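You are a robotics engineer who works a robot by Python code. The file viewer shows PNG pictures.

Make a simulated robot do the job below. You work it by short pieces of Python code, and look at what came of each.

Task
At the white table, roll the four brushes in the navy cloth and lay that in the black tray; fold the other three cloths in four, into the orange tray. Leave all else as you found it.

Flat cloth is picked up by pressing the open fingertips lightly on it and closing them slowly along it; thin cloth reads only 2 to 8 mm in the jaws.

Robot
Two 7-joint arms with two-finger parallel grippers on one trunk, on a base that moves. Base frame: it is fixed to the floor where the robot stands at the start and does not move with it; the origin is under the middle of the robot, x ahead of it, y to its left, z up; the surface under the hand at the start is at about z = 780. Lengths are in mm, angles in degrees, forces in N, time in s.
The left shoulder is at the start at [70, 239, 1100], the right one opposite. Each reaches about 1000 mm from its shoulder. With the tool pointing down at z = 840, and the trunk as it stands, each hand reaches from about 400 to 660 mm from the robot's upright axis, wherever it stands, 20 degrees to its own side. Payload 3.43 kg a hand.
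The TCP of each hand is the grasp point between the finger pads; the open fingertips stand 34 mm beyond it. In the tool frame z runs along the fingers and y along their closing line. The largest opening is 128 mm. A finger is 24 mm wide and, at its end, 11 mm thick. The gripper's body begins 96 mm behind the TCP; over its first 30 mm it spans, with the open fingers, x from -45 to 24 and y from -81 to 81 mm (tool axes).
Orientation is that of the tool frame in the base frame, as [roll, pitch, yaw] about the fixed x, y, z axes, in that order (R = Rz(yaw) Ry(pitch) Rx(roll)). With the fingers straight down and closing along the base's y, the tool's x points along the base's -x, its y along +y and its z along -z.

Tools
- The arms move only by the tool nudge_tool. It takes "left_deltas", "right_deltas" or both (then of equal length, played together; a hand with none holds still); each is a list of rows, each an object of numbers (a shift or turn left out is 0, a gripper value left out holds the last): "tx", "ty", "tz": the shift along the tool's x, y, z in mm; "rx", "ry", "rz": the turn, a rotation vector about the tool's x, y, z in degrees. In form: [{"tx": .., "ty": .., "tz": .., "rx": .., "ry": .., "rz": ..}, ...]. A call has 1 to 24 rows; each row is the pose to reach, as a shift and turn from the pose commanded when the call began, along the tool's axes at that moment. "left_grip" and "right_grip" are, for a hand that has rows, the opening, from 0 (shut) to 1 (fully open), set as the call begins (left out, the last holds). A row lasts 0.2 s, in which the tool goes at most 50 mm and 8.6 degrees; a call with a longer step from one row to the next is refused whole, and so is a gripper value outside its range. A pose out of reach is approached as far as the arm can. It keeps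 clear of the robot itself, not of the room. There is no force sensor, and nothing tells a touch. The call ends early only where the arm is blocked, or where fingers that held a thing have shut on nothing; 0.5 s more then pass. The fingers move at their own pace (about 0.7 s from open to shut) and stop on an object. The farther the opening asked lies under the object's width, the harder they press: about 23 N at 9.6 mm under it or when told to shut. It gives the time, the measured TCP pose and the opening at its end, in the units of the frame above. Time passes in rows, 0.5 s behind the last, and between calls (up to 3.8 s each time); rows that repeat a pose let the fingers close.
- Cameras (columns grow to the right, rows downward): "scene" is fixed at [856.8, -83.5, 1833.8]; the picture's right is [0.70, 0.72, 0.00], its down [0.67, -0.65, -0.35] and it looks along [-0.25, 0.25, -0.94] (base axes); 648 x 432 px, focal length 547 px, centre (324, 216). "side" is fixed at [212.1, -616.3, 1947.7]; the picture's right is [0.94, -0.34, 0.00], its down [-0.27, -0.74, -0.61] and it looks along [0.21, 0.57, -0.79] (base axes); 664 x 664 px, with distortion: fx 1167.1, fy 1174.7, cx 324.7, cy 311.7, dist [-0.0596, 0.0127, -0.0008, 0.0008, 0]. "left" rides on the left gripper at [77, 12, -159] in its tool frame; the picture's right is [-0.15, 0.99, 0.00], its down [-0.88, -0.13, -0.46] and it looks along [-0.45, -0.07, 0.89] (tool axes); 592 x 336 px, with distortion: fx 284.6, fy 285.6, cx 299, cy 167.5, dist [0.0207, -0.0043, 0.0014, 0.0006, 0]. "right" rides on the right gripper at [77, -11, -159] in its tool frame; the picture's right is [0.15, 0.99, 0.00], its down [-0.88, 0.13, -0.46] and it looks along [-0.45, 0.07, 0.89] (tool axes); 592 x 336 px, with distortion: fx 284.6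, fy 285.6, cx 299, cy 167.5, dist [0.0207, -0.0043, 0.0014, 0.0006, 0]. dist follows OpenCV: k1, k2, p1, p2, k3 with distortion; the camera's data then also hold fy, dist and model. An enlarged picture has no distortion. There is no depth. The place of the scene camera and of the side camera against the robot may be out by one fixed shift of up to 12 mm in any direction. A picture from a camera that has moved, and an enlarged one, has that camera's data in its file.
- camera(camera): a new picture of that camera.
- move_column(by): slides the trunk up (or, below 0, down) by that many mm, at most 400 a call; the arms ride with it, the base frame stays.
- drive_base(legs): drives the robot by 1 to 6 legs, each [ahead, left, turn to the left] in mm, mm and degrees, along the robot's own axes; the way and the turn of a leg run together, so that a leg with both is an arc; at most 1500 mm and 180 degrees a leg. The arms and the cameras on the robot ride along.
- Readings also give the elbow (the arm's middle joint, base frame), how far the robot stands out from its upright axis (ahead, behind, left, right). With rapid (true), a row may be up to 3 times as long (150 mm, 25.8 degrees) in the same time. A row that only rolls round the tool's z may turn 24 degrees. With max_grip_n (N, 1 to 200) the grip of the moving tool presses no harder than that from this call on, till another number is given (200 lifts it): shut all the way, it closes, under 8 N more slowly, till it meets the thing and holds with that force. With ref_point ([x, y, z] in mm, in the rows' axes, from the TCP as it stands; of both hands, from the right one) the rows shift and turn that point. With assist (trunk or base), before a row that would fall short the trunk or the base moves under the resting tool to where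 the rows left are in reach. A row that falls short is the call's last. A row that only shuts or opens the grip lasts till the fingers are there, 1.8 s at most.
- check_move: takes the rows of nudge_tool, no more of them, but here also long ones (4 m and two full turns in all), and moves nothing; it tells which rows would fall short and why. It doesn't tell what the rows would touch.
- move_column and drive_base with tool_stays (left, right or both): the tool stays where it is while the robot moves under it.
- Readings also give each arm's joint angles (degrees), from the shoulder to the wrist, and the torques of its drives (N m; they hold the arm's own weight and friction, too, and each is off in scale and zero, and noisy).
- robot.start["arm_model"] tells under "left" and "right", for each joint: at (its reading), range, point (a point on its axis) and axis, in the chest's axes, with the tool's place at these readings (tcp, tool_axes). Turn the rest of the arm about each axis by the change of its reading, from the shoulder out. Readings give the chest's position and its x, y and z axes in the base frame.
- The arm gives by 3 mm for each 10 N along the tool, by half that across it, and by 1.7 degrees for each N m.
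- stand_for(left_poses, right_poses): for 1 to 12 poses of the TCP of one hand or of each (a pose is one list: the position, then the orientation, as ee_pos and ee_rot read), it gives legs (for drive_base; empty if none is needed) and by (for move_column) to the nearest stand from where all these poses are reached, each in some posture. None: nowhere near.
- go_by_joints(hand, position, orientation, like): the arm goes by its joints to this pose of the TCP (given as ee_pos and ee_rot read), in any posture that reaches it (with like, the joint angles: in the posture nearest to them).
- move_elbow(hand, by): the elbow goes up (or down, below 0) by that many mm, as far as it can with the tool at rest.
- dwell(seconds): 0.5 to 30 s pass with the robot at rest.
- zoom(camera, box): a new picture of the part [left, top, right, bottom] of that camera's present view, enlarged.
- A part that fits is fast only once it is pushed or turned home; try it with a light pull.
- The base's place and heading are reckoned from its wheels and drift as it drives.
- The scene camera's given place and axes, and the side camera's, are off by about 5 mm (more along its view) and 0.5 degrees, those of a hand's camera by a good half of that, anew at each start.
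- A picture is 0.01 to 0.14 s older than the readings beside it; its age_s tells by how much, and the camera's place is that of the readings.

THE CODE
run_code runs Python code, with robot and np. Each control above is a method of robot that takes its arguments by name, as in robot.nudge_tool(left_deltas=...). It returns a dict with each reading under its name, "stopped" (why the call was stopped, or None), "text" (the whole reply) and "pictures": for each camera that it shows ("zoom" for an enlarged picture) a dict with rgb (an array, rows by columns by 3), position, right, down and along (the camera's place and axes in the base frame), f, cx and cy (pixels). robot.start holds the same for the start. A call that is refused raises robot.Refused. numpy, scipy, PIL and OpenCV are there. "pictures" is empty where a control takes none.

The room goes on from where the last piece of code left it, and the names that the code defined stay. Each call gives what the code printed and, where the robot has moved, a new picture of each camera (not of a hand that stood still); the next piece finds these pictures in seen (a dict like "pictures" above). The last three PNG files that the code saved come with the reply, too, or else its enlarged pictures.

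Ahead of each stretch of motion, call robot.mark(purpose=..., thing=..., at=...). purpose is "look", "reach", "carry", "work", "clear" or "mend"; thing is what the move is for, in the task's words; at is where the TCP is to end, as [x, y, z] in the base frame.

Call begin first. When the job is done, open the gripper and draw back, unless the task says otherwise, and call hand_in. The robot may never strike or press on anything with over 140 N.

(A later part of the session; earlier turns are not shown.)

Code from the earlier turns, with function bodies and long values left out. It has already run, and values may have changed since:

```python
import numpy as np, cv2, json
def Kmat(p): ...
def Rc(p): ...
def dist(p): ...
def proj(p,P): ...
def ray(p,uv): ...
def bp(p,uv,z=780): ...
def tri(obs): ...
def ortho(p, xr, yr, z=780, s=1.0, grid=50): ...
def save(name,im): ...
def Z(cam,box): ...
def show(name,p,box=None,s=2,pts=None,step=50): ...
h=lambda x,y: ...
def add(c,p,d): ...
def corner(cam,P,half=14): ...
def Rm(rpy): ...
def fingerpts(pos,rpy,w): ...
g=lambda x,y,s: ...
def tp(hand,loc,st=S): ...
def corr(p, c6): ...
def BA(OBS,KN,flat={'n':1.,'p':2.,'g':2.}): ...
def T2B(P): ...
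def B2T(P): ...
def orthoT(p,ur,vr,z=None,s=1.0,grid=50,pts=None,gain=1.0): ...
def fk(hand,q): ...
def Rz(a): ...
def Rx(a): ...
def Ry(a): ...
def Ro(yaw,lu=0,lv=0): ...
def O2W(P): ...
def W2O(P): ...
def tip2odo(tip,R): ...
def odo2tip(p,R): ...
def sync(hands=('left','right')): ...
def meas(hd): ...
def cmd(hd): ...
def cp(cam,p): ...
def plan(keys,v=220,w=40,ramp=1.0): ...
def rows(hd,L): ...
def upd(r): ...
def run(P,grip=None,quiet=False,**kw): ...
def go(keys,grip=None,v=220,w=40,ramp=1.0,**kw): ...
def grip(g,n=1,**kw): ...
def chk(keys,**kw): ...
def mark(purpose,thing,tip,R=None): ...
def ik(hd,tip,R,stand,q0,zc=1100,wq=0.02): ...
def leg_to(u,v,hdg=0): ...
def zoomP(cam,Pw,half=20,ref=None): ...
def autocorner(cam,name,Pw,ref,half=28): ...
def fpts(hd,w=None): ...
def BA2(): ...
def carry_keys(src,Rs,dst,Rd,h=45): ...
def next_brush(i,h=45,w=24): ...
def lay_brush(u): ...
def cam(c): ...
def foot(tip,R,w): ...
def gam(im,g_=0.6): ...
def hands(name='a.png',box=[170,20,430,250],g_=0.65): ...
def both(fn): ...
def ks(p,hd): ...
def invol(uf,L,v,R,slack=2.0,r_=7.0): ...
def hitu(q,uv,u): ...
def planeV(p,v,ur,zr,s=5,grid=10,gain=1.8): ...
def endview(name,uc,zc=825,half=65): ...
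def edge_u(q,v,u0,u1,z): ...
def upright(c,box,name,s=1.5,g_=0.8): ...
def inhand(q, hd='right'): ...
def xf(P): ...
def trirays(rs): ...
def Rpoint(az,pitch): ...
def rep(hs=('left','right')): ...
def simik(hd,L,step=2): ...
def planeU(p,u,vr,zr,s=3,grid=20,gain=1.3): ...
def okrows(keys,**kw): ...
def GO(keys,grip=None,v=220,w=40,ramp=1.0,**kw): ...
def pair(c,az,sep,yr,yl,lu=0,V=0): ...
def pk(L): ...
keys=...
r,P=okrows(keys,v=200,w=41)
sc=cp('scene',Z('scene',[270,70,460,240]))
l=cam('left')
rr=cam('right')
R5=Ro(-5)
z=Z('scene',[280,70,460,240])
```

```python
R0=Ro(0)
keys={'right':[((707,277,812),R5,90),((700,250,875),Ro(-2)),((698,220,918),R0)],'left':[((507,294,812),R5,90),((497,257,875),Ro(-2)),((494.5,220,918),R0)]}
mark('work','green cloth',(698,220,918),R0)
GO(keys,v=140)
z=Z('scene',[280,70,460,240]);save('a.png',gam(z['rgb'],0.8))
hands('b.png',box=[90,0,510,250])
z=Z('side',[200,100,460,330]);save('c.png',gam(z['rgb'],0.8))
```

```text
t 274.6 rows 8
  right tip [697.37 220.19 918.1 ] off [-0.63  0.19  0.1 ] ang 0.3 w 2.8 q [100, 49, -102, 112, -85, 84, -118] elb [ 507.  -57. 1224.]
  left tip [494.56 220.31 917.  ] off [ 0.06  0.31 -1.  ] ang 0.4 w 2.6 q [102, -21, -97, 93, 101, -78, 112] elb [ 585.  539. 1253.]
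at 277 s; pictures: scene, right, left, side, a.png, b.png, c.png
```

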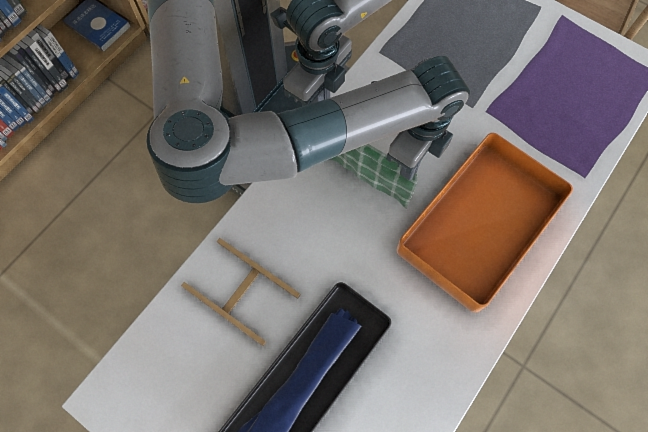

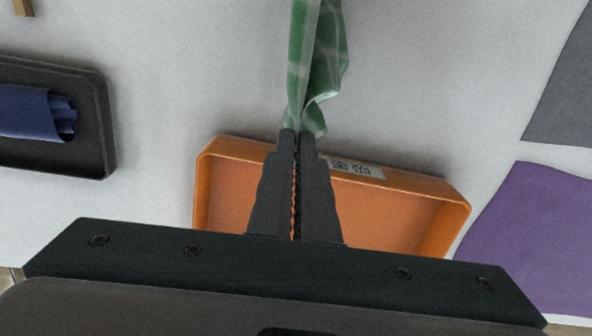

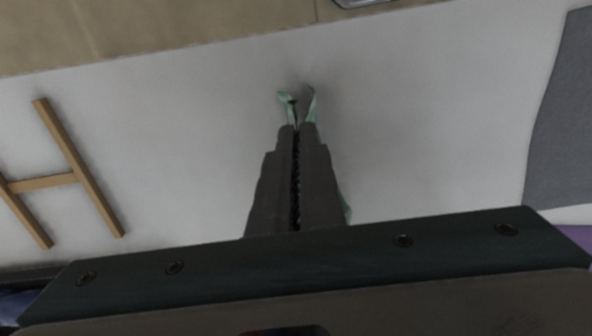

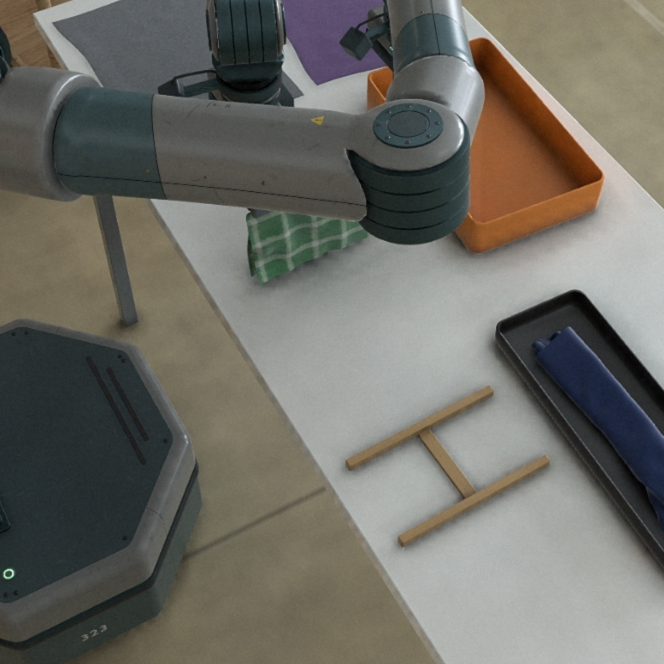

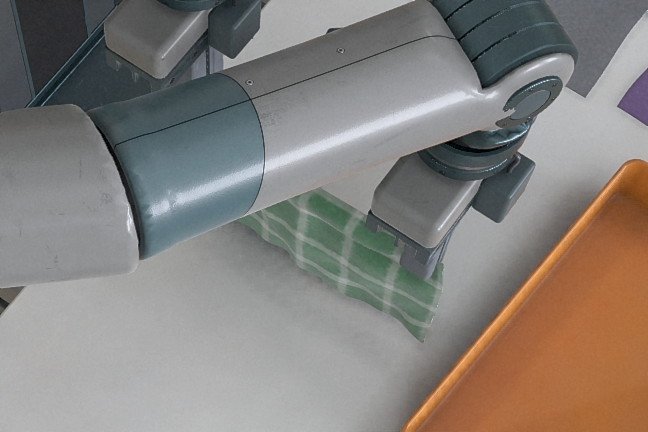

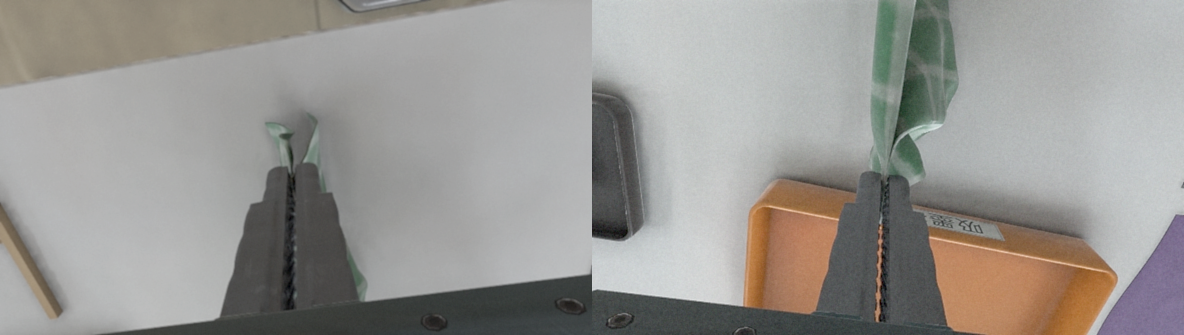

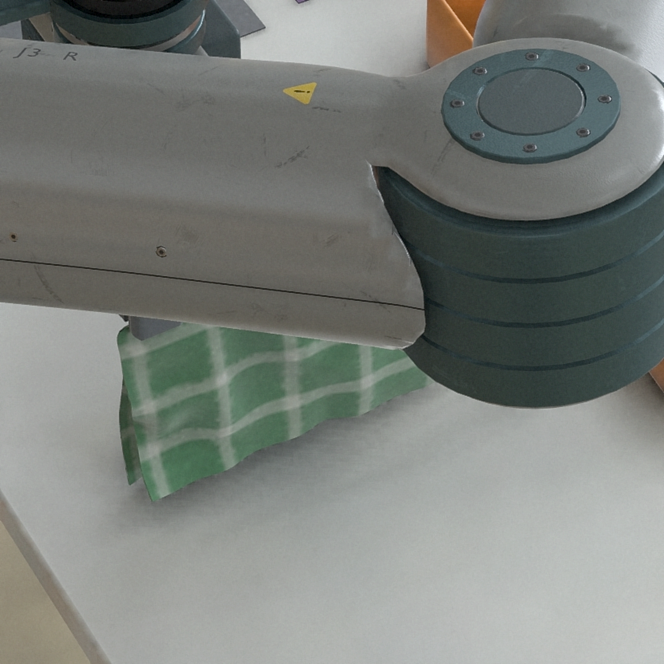

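```python
path=[(234,902,1),(275,888,5),(312,860,13),(352,825,22),(385,802,29),(402,794,32)]
keys={'right':[((698,v_,z),Ro(0,lv=a)) for v_,z,a in path],'left':[((494.5,v_,z),Ro(0,lv=a)) for v_,z,a in path]}
r,P=okrows(keys,v=130);print(r['text']);simik('left',P['left'],4);simik('right',P['right'],4)
mark('work','green cloth',(698,402,794),Ro(0,lv=32))
GO(keys,v=130)
z=Z('scene',[300,60,470,220]);save('a.png',gam(z['rgb'],0.8))
hands('b.png',box=[90,0,510,250])
z=Z('side',[200,100,460,330]);save('c.png',gam(z['rgb'],0.8))
```

```text
every row is in reach
left 0 [101 -20 -98  95 100 -77 113] elb [ 591.  546. 1247.] err 0.0
left 4 [  96   -4 -102  116   84  -66  122] elb [ 628.  658. 1215.] err 0.0
left 8 [  85   14 -108  131   58  -56  125] elb [ 625.  796. 1128.] err 0.0
left 10 [  81   22 -110  134   50  -51  122] elb [ 606.  855. 1099.] err 0.0
right 0 [  99   48 -102  111  -86   83 -117] elb [ 515.  -53. 1217.] err 0.0
right 4 [  97   31 -106  108  -91   87 -104] elb [ 587.   49. 1210.] err 0.0
right 8 [  92   11 -112   95  -93   95  -96] elb [ 631.  187. 1176.] err 0.0
right 10 [  90    4 -114   88  -92   98  -95] elb [ 635.  242. 1160.] err 0.0
t 279.8 rows 11
  right tip [697.68 403.11 794.1 ] off [-0.32  1.11  0.1 ] ang 0.2 w 2.8 q [90, 4, -114, 90, -93, 98, -94] elb [ 635.  241. 1163.]
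  left tip [495.04 403.46 793.6 ] off [ 0.54  1.46 -0.4 ] ang 0.3 w 2.6 q [83, 21, -112, 134, 49, -50, 125] elb [ 612.  849. 1112.]
at 280 s; pictures: scene, right, left, side, a.png, b.png, c.png
```

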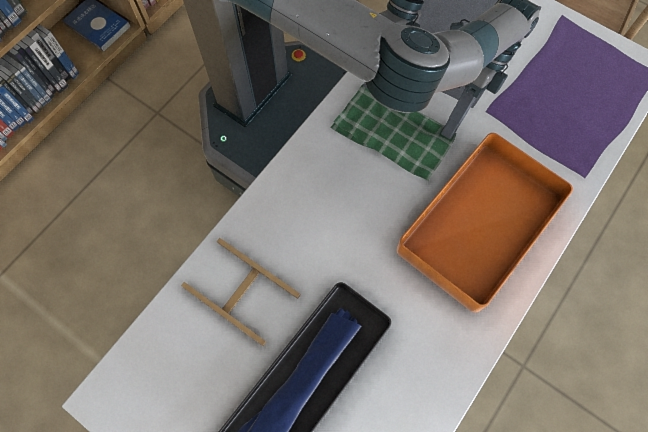

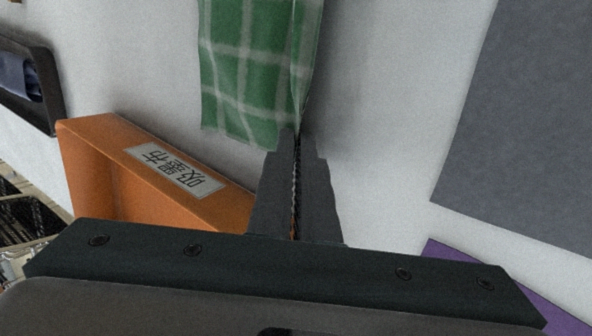

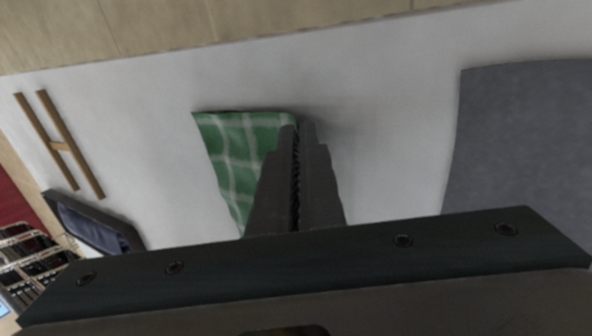

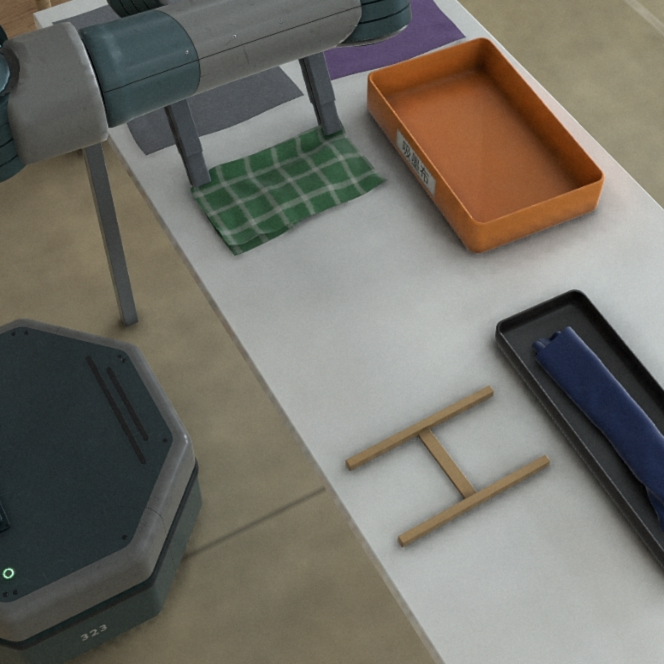

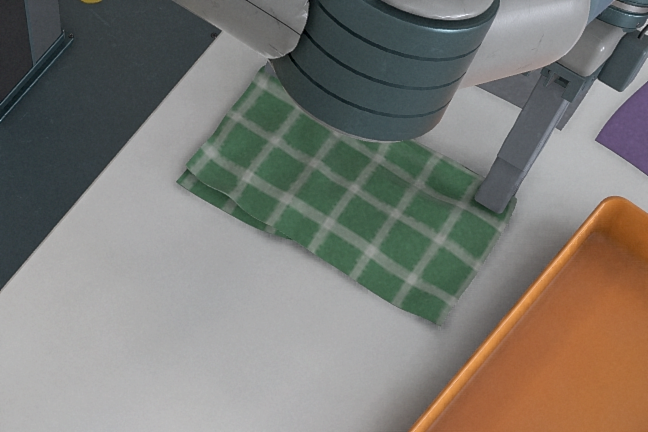

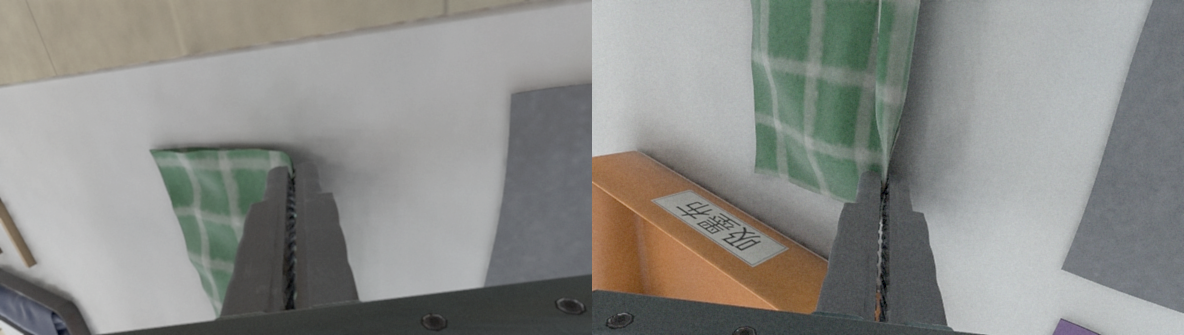

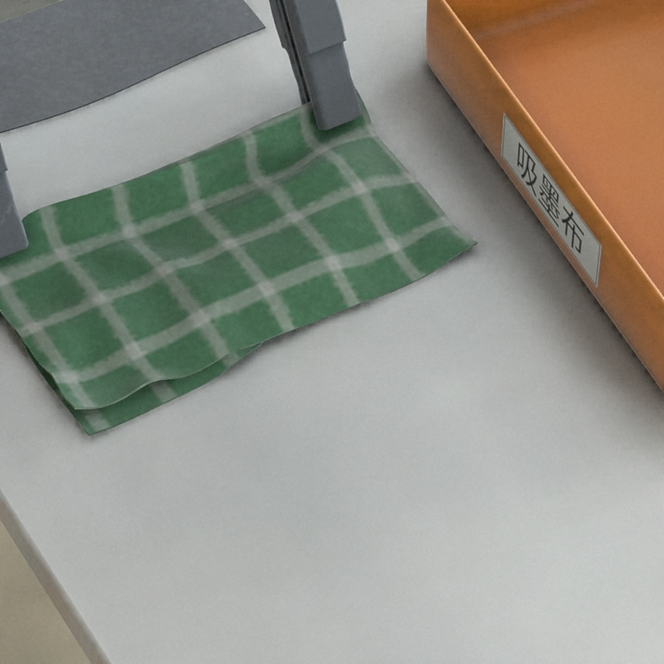

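```python
Rl=Ro(0,lv=32)
mark('clear','green cloth',(698,430,838),Rl)
grip(dict(right=22,left=22),quiet=True)
GO({'right':[((698,418,808),Rl,70),((698,428,836),Ro(0,lv=26))],'left':[((494.5,418,808),Rl,70),((494.5,428,836),Ro(0,lv=26))]},v=140,quiet=True)
keys={'right':[((695,365,855),Ro(-20,lv=10)),((650,295,850),Ro(-60,lv=-6)),((597,295,825),Ro(-90,lv=-11))],
      'left':[((497,445,850),Ro(-25,lv=20)),((535,450,850),Ro(-62,lv=14)),((597,416,825),Ro(-90,lv=11))]}
r,P=okrows(keys,v=200,w=41);print(r['text']);simik('left',P['left'],5);simik('right',P['right'],5)
sc=cp('scene',Z('scene',[300,60,470,220]));sd=cp('side',Z('side',[160,80,420,300]))
save('a.png',np.hstack([orthoT(sc,(450,750),(250,470),s=3,gain=1.3,z=783,grid=20),orthoT(sd,(450,750),(250,470),s=3,gain=1.4,z=783,grid=20)]))
```

```text
every row is in reach
left 0 [  93   20 -112  137   62  -52  122] elb [ 619.  842. 1189.] err 0.0
left 5 [ 105   15 -119  135   72  -48   85] elb [ 617.  807. 1267.] err 0.0
left 10 [ 109   11 -123  125   84  -44   41] elb [ 614.  777. 1298.] err 0.0
left 13 [ 106    7 -123  114   90  -45   14] elb [ 622.  747. 1279.] err 0.0
right 0 [  93    9 -108   94  -90   95  -93] elb [ 634.  209. 1192.] err 0.0
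right 5 [  93   35 -102  112  -92   82  -69] elb [ 577.   29. 1188.] err 0.0
right 10 [  89   49 -100  122  -93   74  -35] elb [ 514.  -54. 1167.] err 0.0
right 13 [  86   52 -100  128  -98   70  -13] elb [ 493.  -73. 1149.] err 0.0
at 283 s; pictures: scene, right, left, side, a.png
```

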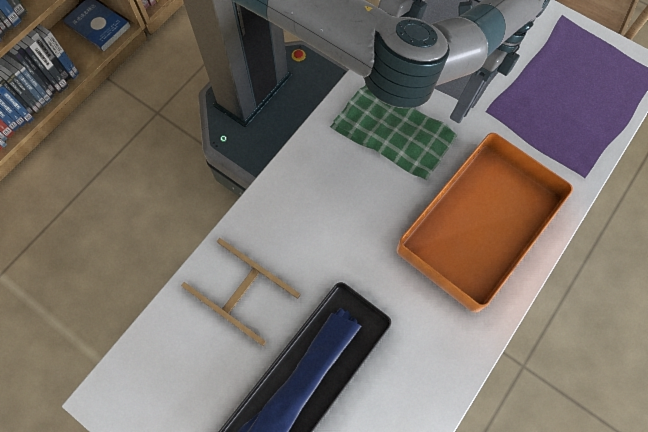

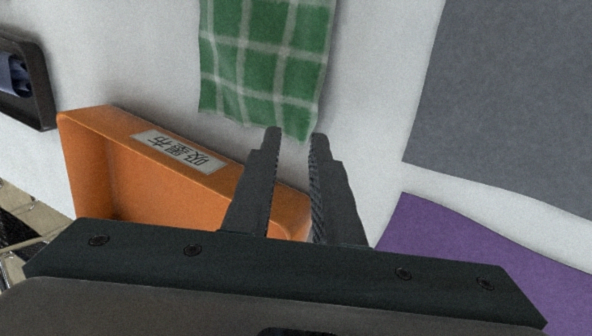

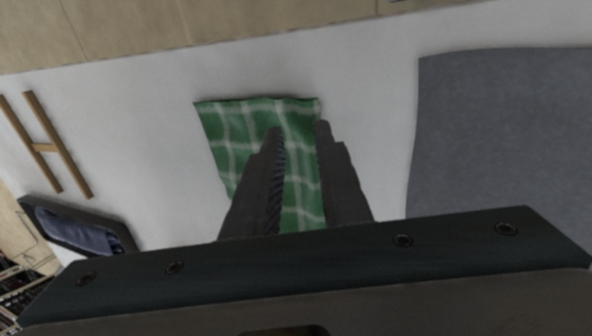

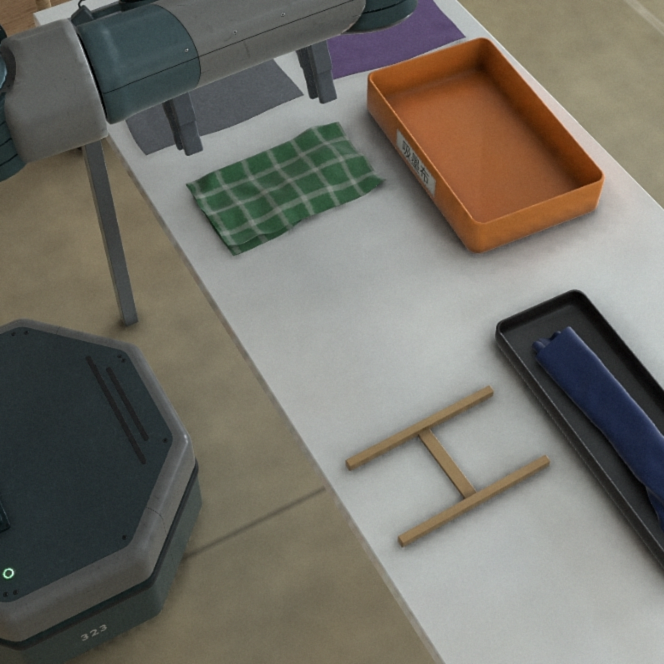

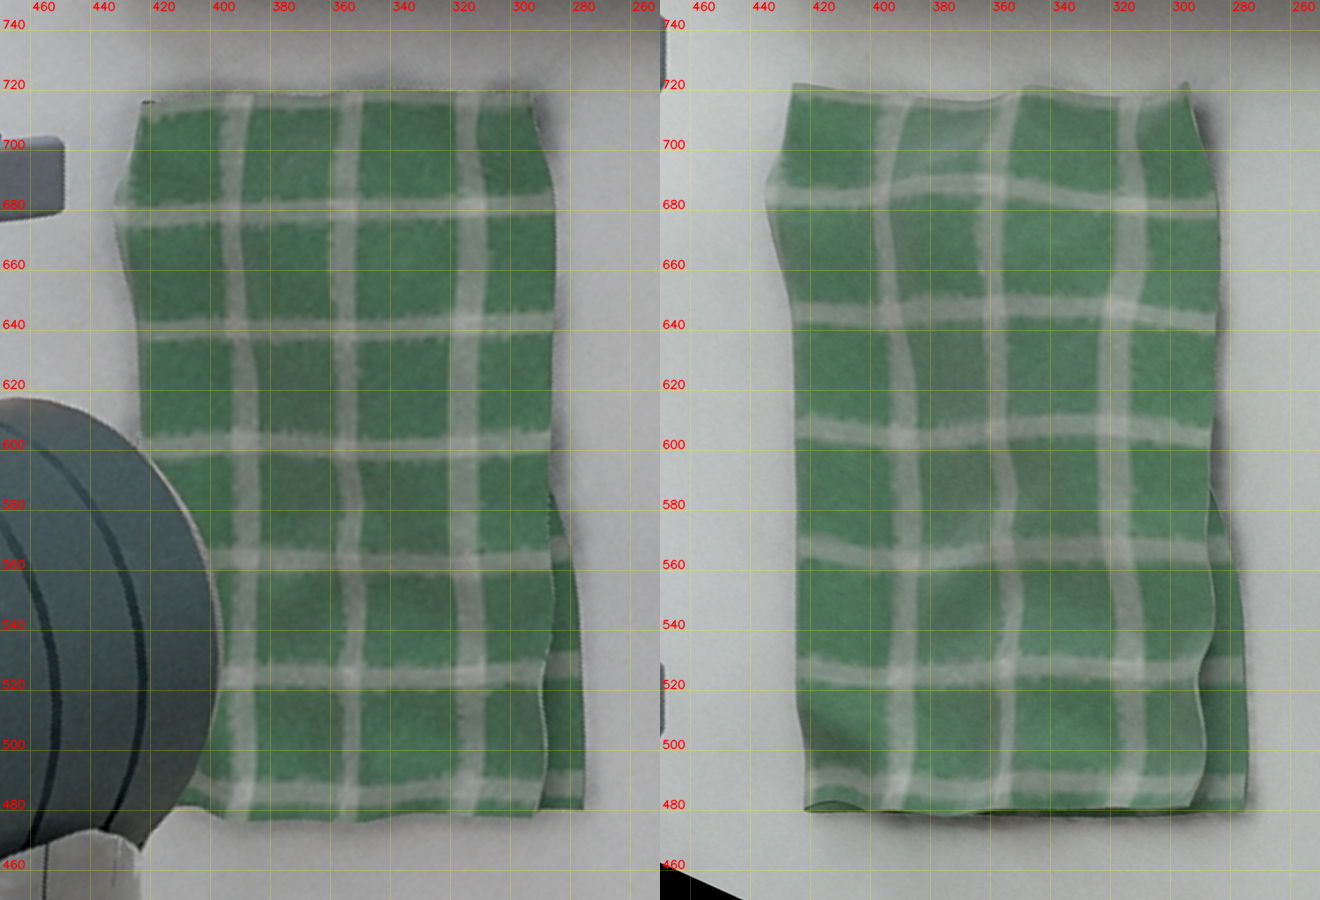

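```python
RR=Ro(-90,lv=-10);RLf=Ro(-90,lv=15)
keys={'right':[((695,365,855),Ro(-20,lv=10)),((650,305,850),Ro(-60,lv=-6)),((600,313,812),RR)],
      'left':[((497,445,850),Ro(-25,lv=20)),((535,450,850),Ro(-62,lv=17)),((600,409,812),RLf)]}
mark('reach','green cloth',(600,313,812),RR)
GO(keys,v=200,w=41,grip=60)
l=cp('left',Z('left',[100,20,500,246]));rr=cp('right',Z('right',[90,0,510,238]))
save('a.png',np.hstack([orthoT(l,(460,740),(340,450),s=3.5,gain=1.5,z=783,grid=20,pts=foot((600,409,783),RLf,60)),orthoT(rr,(460,740),(250,430),s=3.5,gain=1.4,z=783,grid=20,pts=foot((600,313,783),RR,60))]))
```

```text
t 286.8 rows 14
  right tip [600.96 312.6  811.13] off [ 0.96 -0.4  -0.87] ang 0.2 w 59.7 q [85, 49, -101, 128, -100, 70, -10] elb [ 511.  -55. 1142.]
  left tip [600.27 408.93 811.14] off [ 0.27 -0.07 -0.86] ang 0.2 w 59.6 q [107, 6, -127, 115, 86, -37, 17] elb [ 621.  744. 1283.]
at 287 s; pictures: scene, right, left, side, a.png
```

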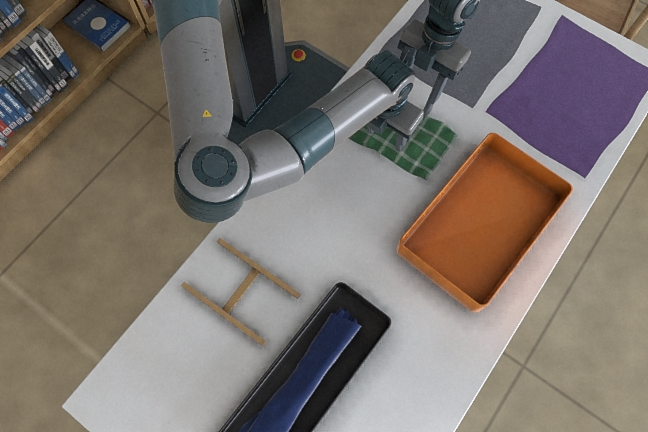

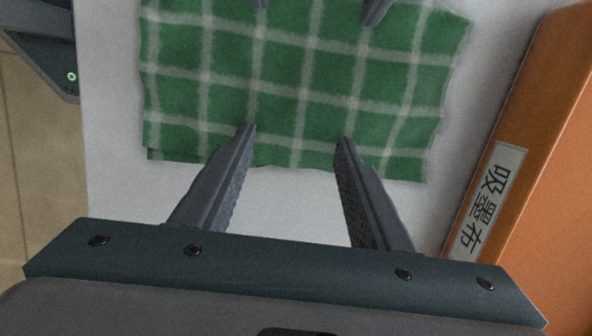

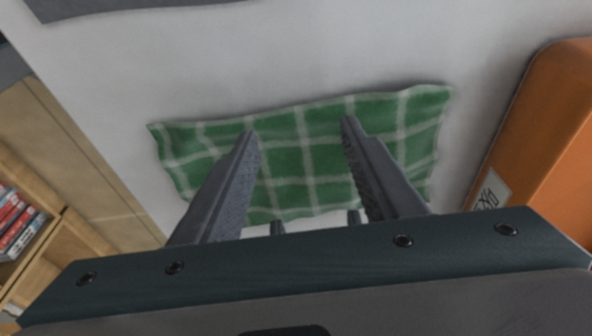

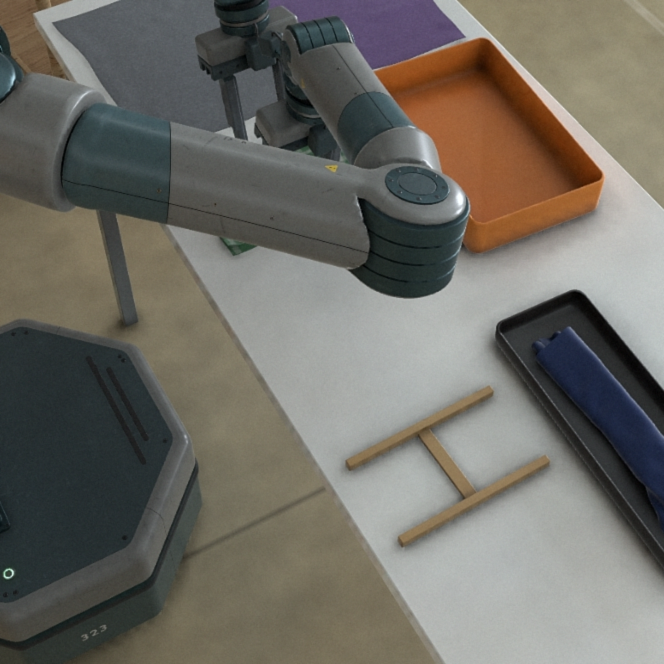

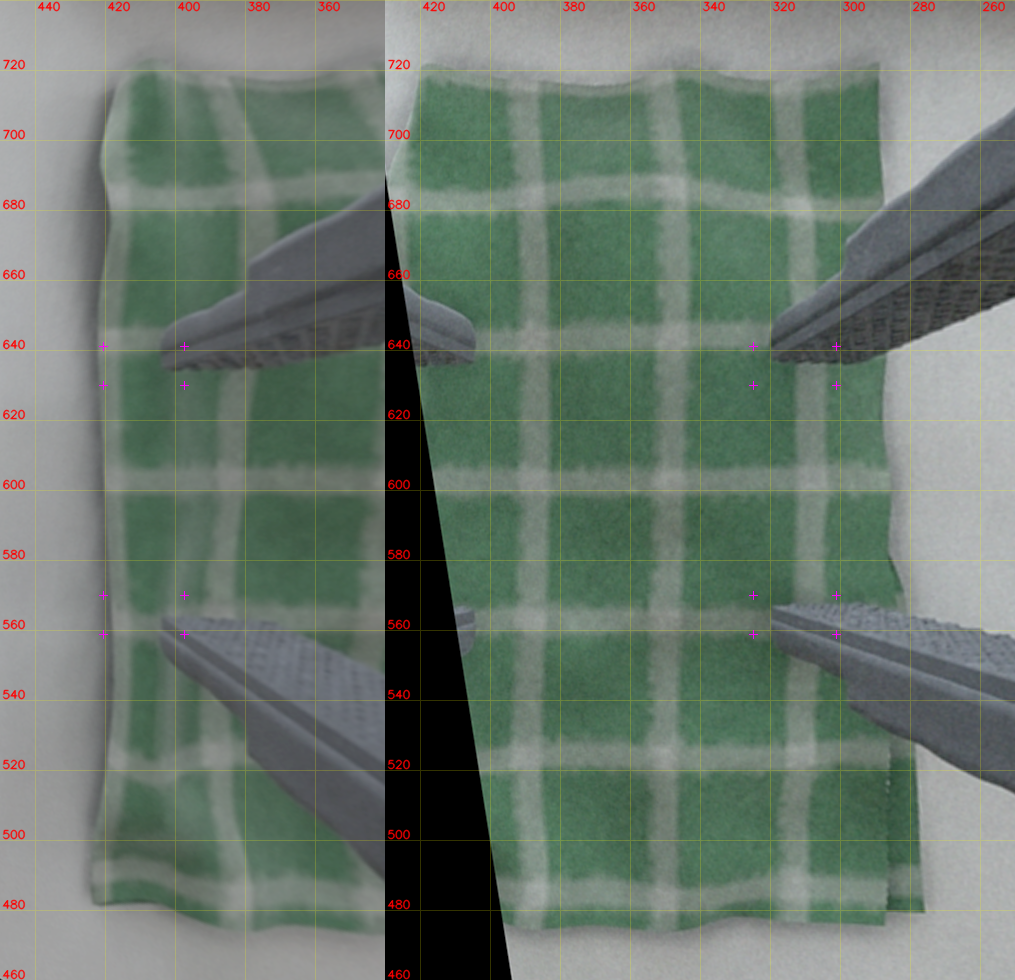

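```python
mark('reach','green cloth',(600,311,782),RR)
GO({'right':[((600.5,311,796),RR,80),((600.5,311,782.0),RR,40)],'left':[((600.5,406,796),RLf,80),((600.5,406,783.0),RLf,40)]},v=100)
grip({'right':0,'left':0},max_grip_n=22)
z=Z('scene',[320,70,470,200]);save('a.png',gam(z['rgb'],0.8))
hands('b.png',box=[130,20,470,230])
```

```text
t 288.0 rows 4
  right tip [600.81 310.95 784.44] off [ 0.31 -0.05  2.44] ang 0.3 w 59.6 q [83, 48, -103, 126, -103, 68, -10] elb [ 511.  -54. 1130.]
  left tip [600.4  406.07 784.74] off [-0.1   0.07  1.74] ang 0.2 w 59.5 q [104, 5, -128, 114, 83, -36, 18] elb [ 626.  737. 1261.]
t 290.3 rows 1
  right tip [601.01 311.4  784.75] off [0.51 0.4  2.75] ang 0.3 w 11.2 q [83, 48, -103, 126, -104, 68, -10] elb [ 511.  -54. 1129.]
  left tip [600.54 405.64 785.47] off [ 0.04 -0.36  2.47] ang 0.3 w 6.3 q [104, 5, -128, 114, 82, -36, 19] elb [ 627.  738. 1261.]
at 290 s; pictures: scene, right, left, side, a.png, b.png
```

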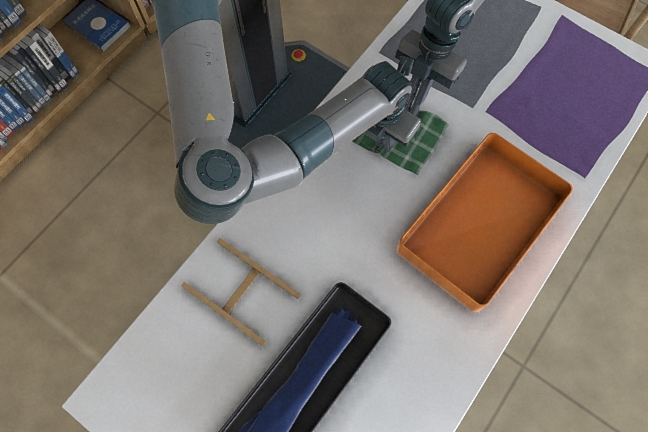

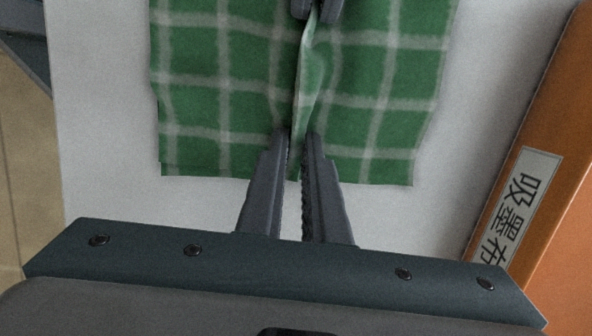

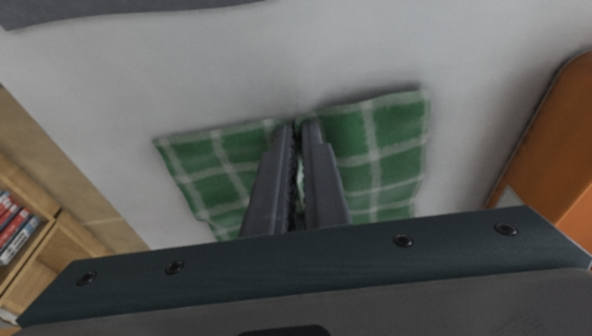

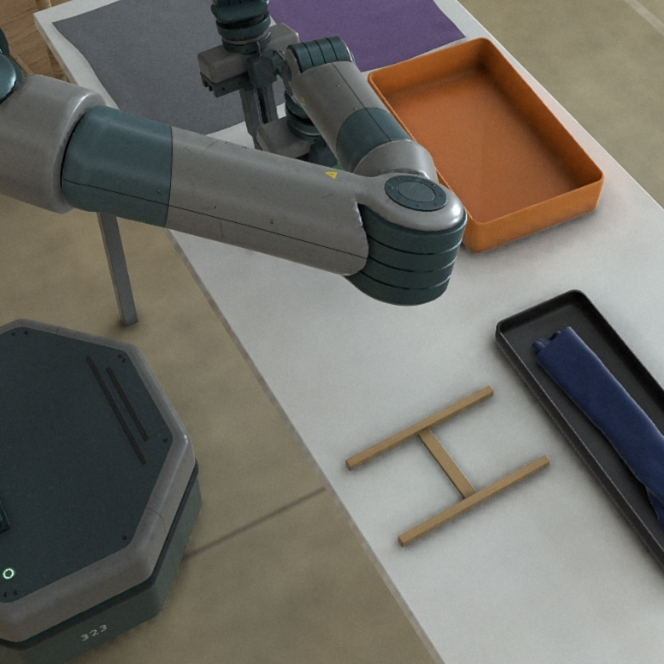

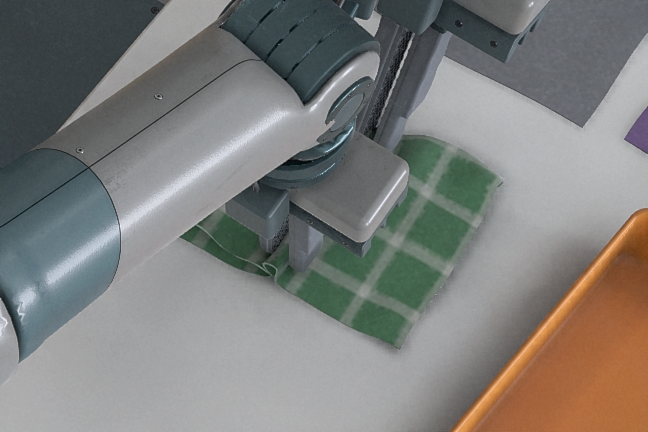

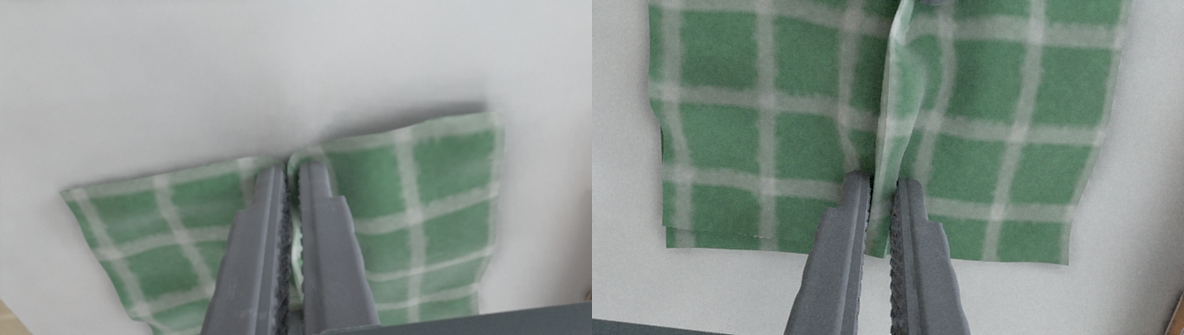

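```python
z=Z('scene',[368,132,422,168]);save('a.png',cv2.resize(gam(z['rgb'],0.65),None,fx=1.7,fy=1.7,interpolation=cv2.INTER_CUBIC))
z=Z('right',[250,90,350,200]);save('b.png',cv2.resize(gam(z['rgb'],0.55),None,fx=1.7,fy=1.7,interpolation=cv2.INTER_CUBIC))
z=Z('left',[250,100,350,235]);save('c.png',cv2.resize(gam(z['rgb'],0.55),None,fx=1.7,fy=1.7,interpolation=cv2.INTER_CUBIC))
```

```text
at 290 s; pictures: a.png, b.png, c.png
```

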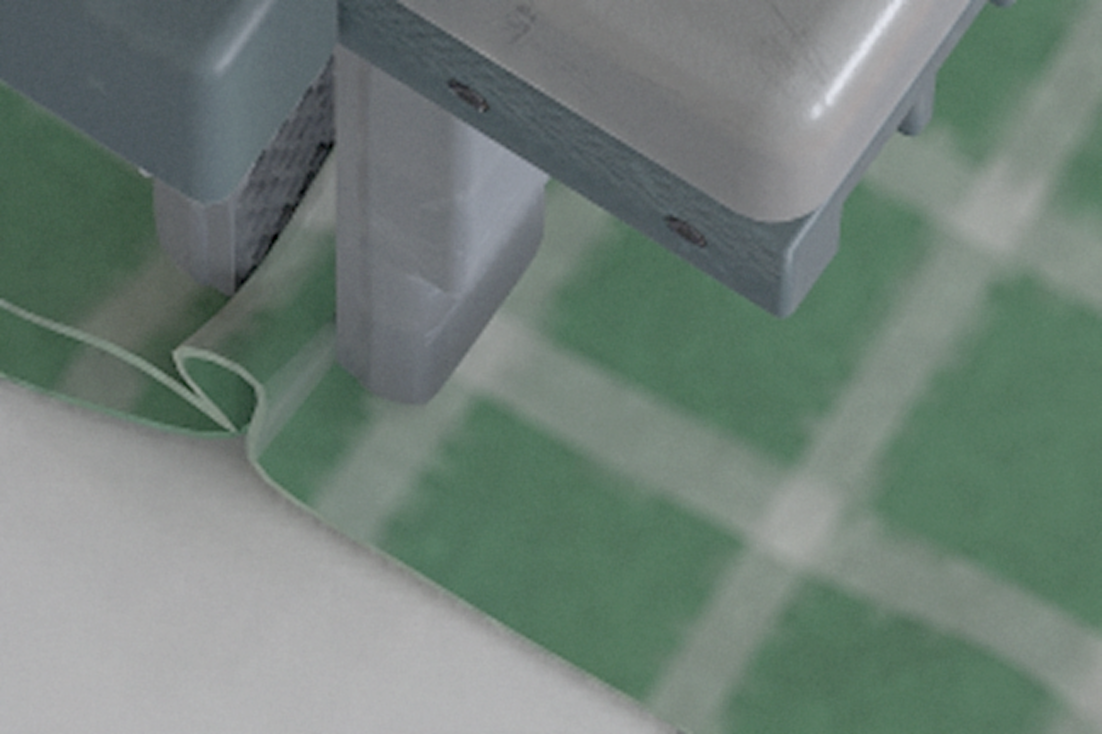

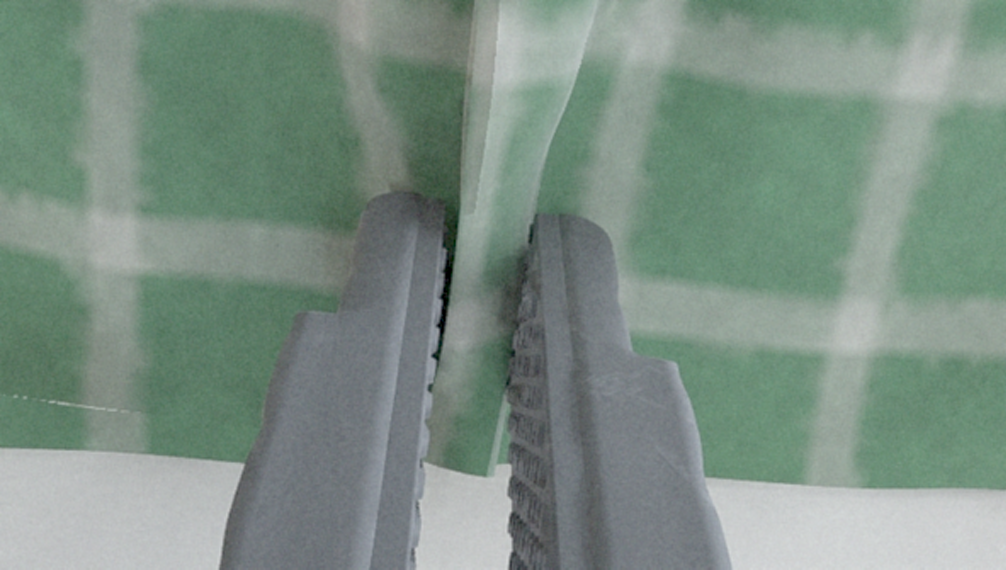

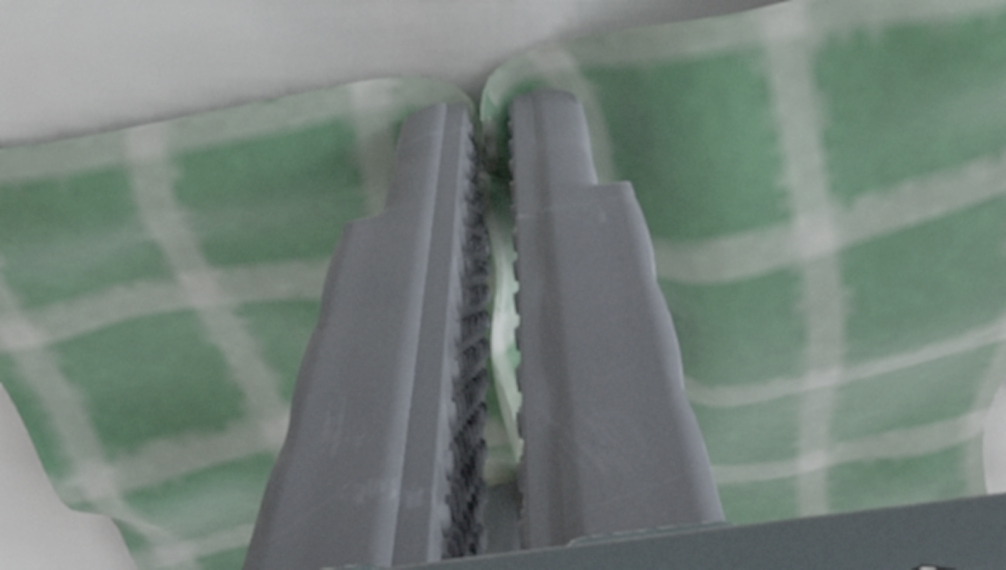

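```python
mark('carry','green cloth',(600.5,309,820),RR)
GO({'right':[((600.5,309,820),RR)],'left':[((600.5,408,821),RLf)]},v=60)
z=Z('scene',[360,115,441,169]);save('a.png',cv2.resize(gam(z['rgb'],0.65),None,fx=1.7,fy=1.7,interpolation=cv2.INTER_CUBIC))
hands('b.png',box=[130,20,470,230])
z=Z('side',[190,170,320,290]);save('c.png',gam(z['rgb'],0.7))
```

```text
t 291.9 rows 5
  right tip [600.57 309.13 819.05] off [ 0.07  0.13 -0.95] ang 0.3 w 9.7 q [86, 49, -101, 128, -100, 71, -10] elb [ 508.  -59. 1147.]
  left tip [600.35 407.85 820.16] off [-0.15 -0.15 -0.84] ang 0.3 w 3.1 q [108, 6, -126, 116, 87, -37, 16] elb [ 619.  747. 1289.]
at 292 s; pictures: scene, right, left, side, a.png, b.png, c.png
```

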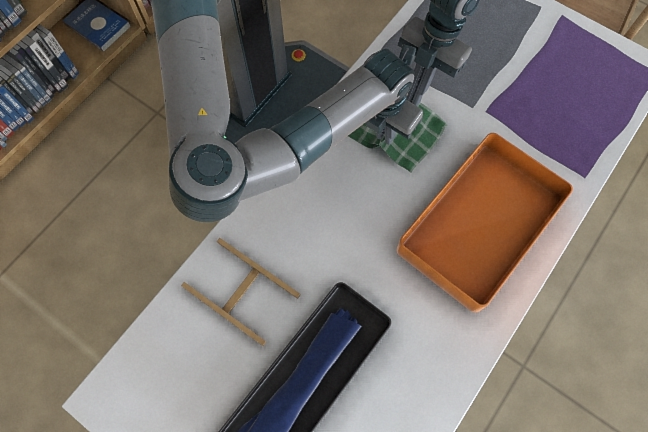

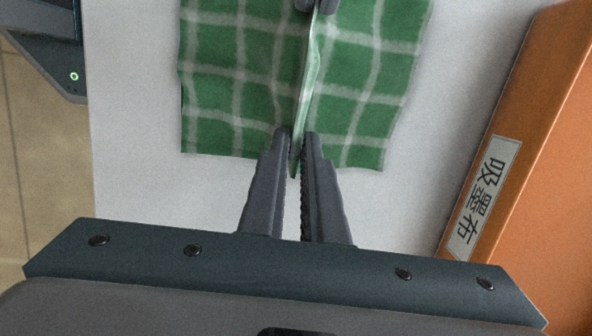

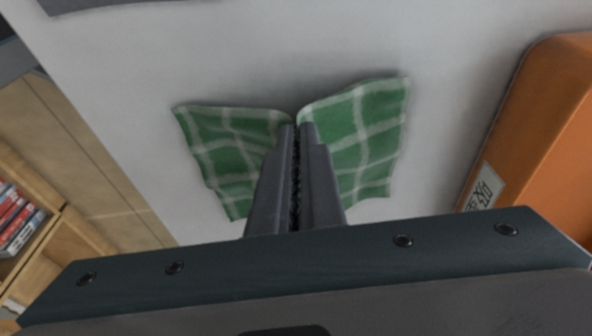

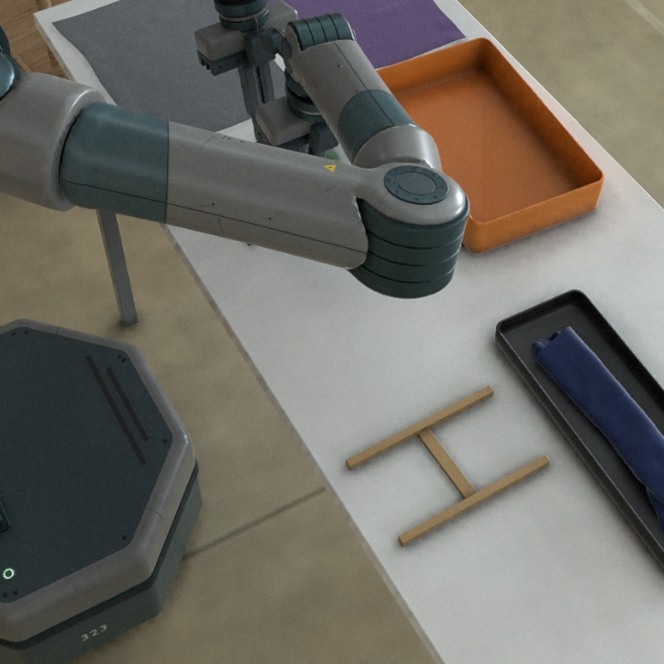

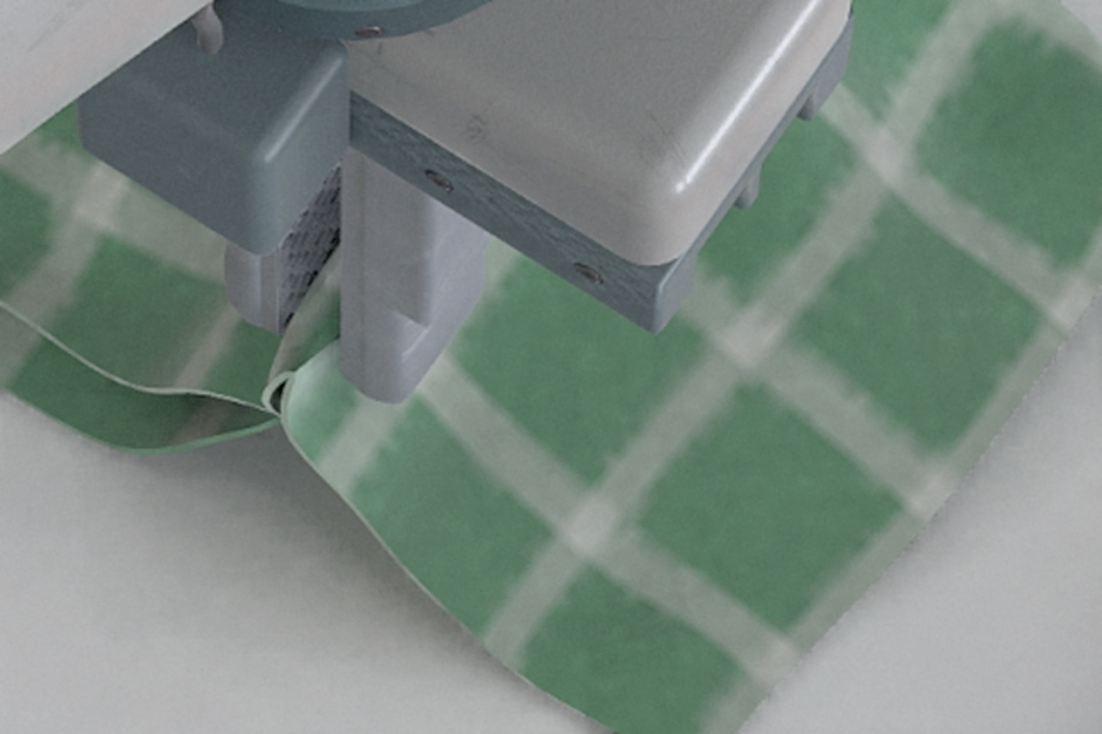

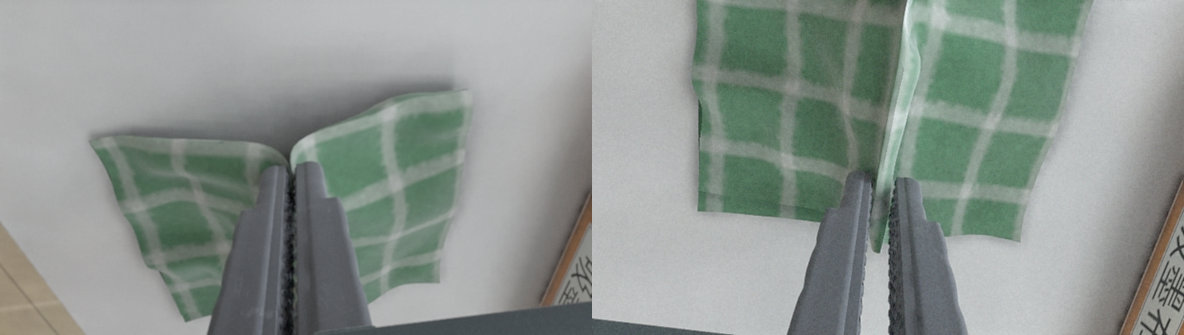

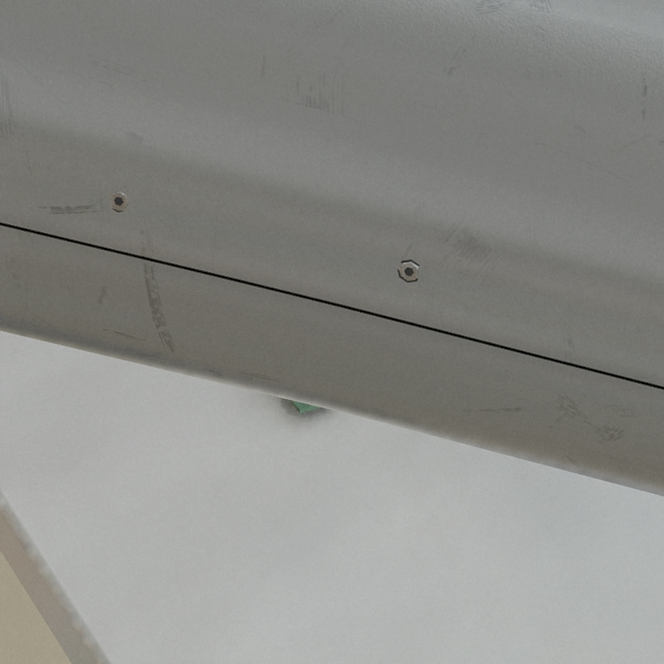

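```python
GO({'right':[((600.5,306,824),RR)],'left':[((600.5,410.5,825),RLf)]},v=30)
z=Z('scene',[360,115,441,169]);save('a.png',cv2.resize(gam(z['rgb'],0.65),None,fx=1.7,fy=1.7,interpolation=cv2.INTER_CUBIC))
hands('b.png',box=[130,20,470,230])
```

```text
t 292.6 rows 2
  right tip [600.61 306.34 823.06] off [ 0.11  0.34 -0.94] ang 0.4 w 9.8 q [86, 50, -100, 128, -99, 71, -11] elb [ 505.  -62. 1150.]
  left tip [600.69 409.3  824.69] off [ 0.19 -1.2  -0.31] ang 0.3 w 3.1 q [108, 7, -126, 116, 88, -38, 16] elb [ 618.  750. 1292.]
at 293 s; pictures: scene, right, left, side, a.png, b.png
```

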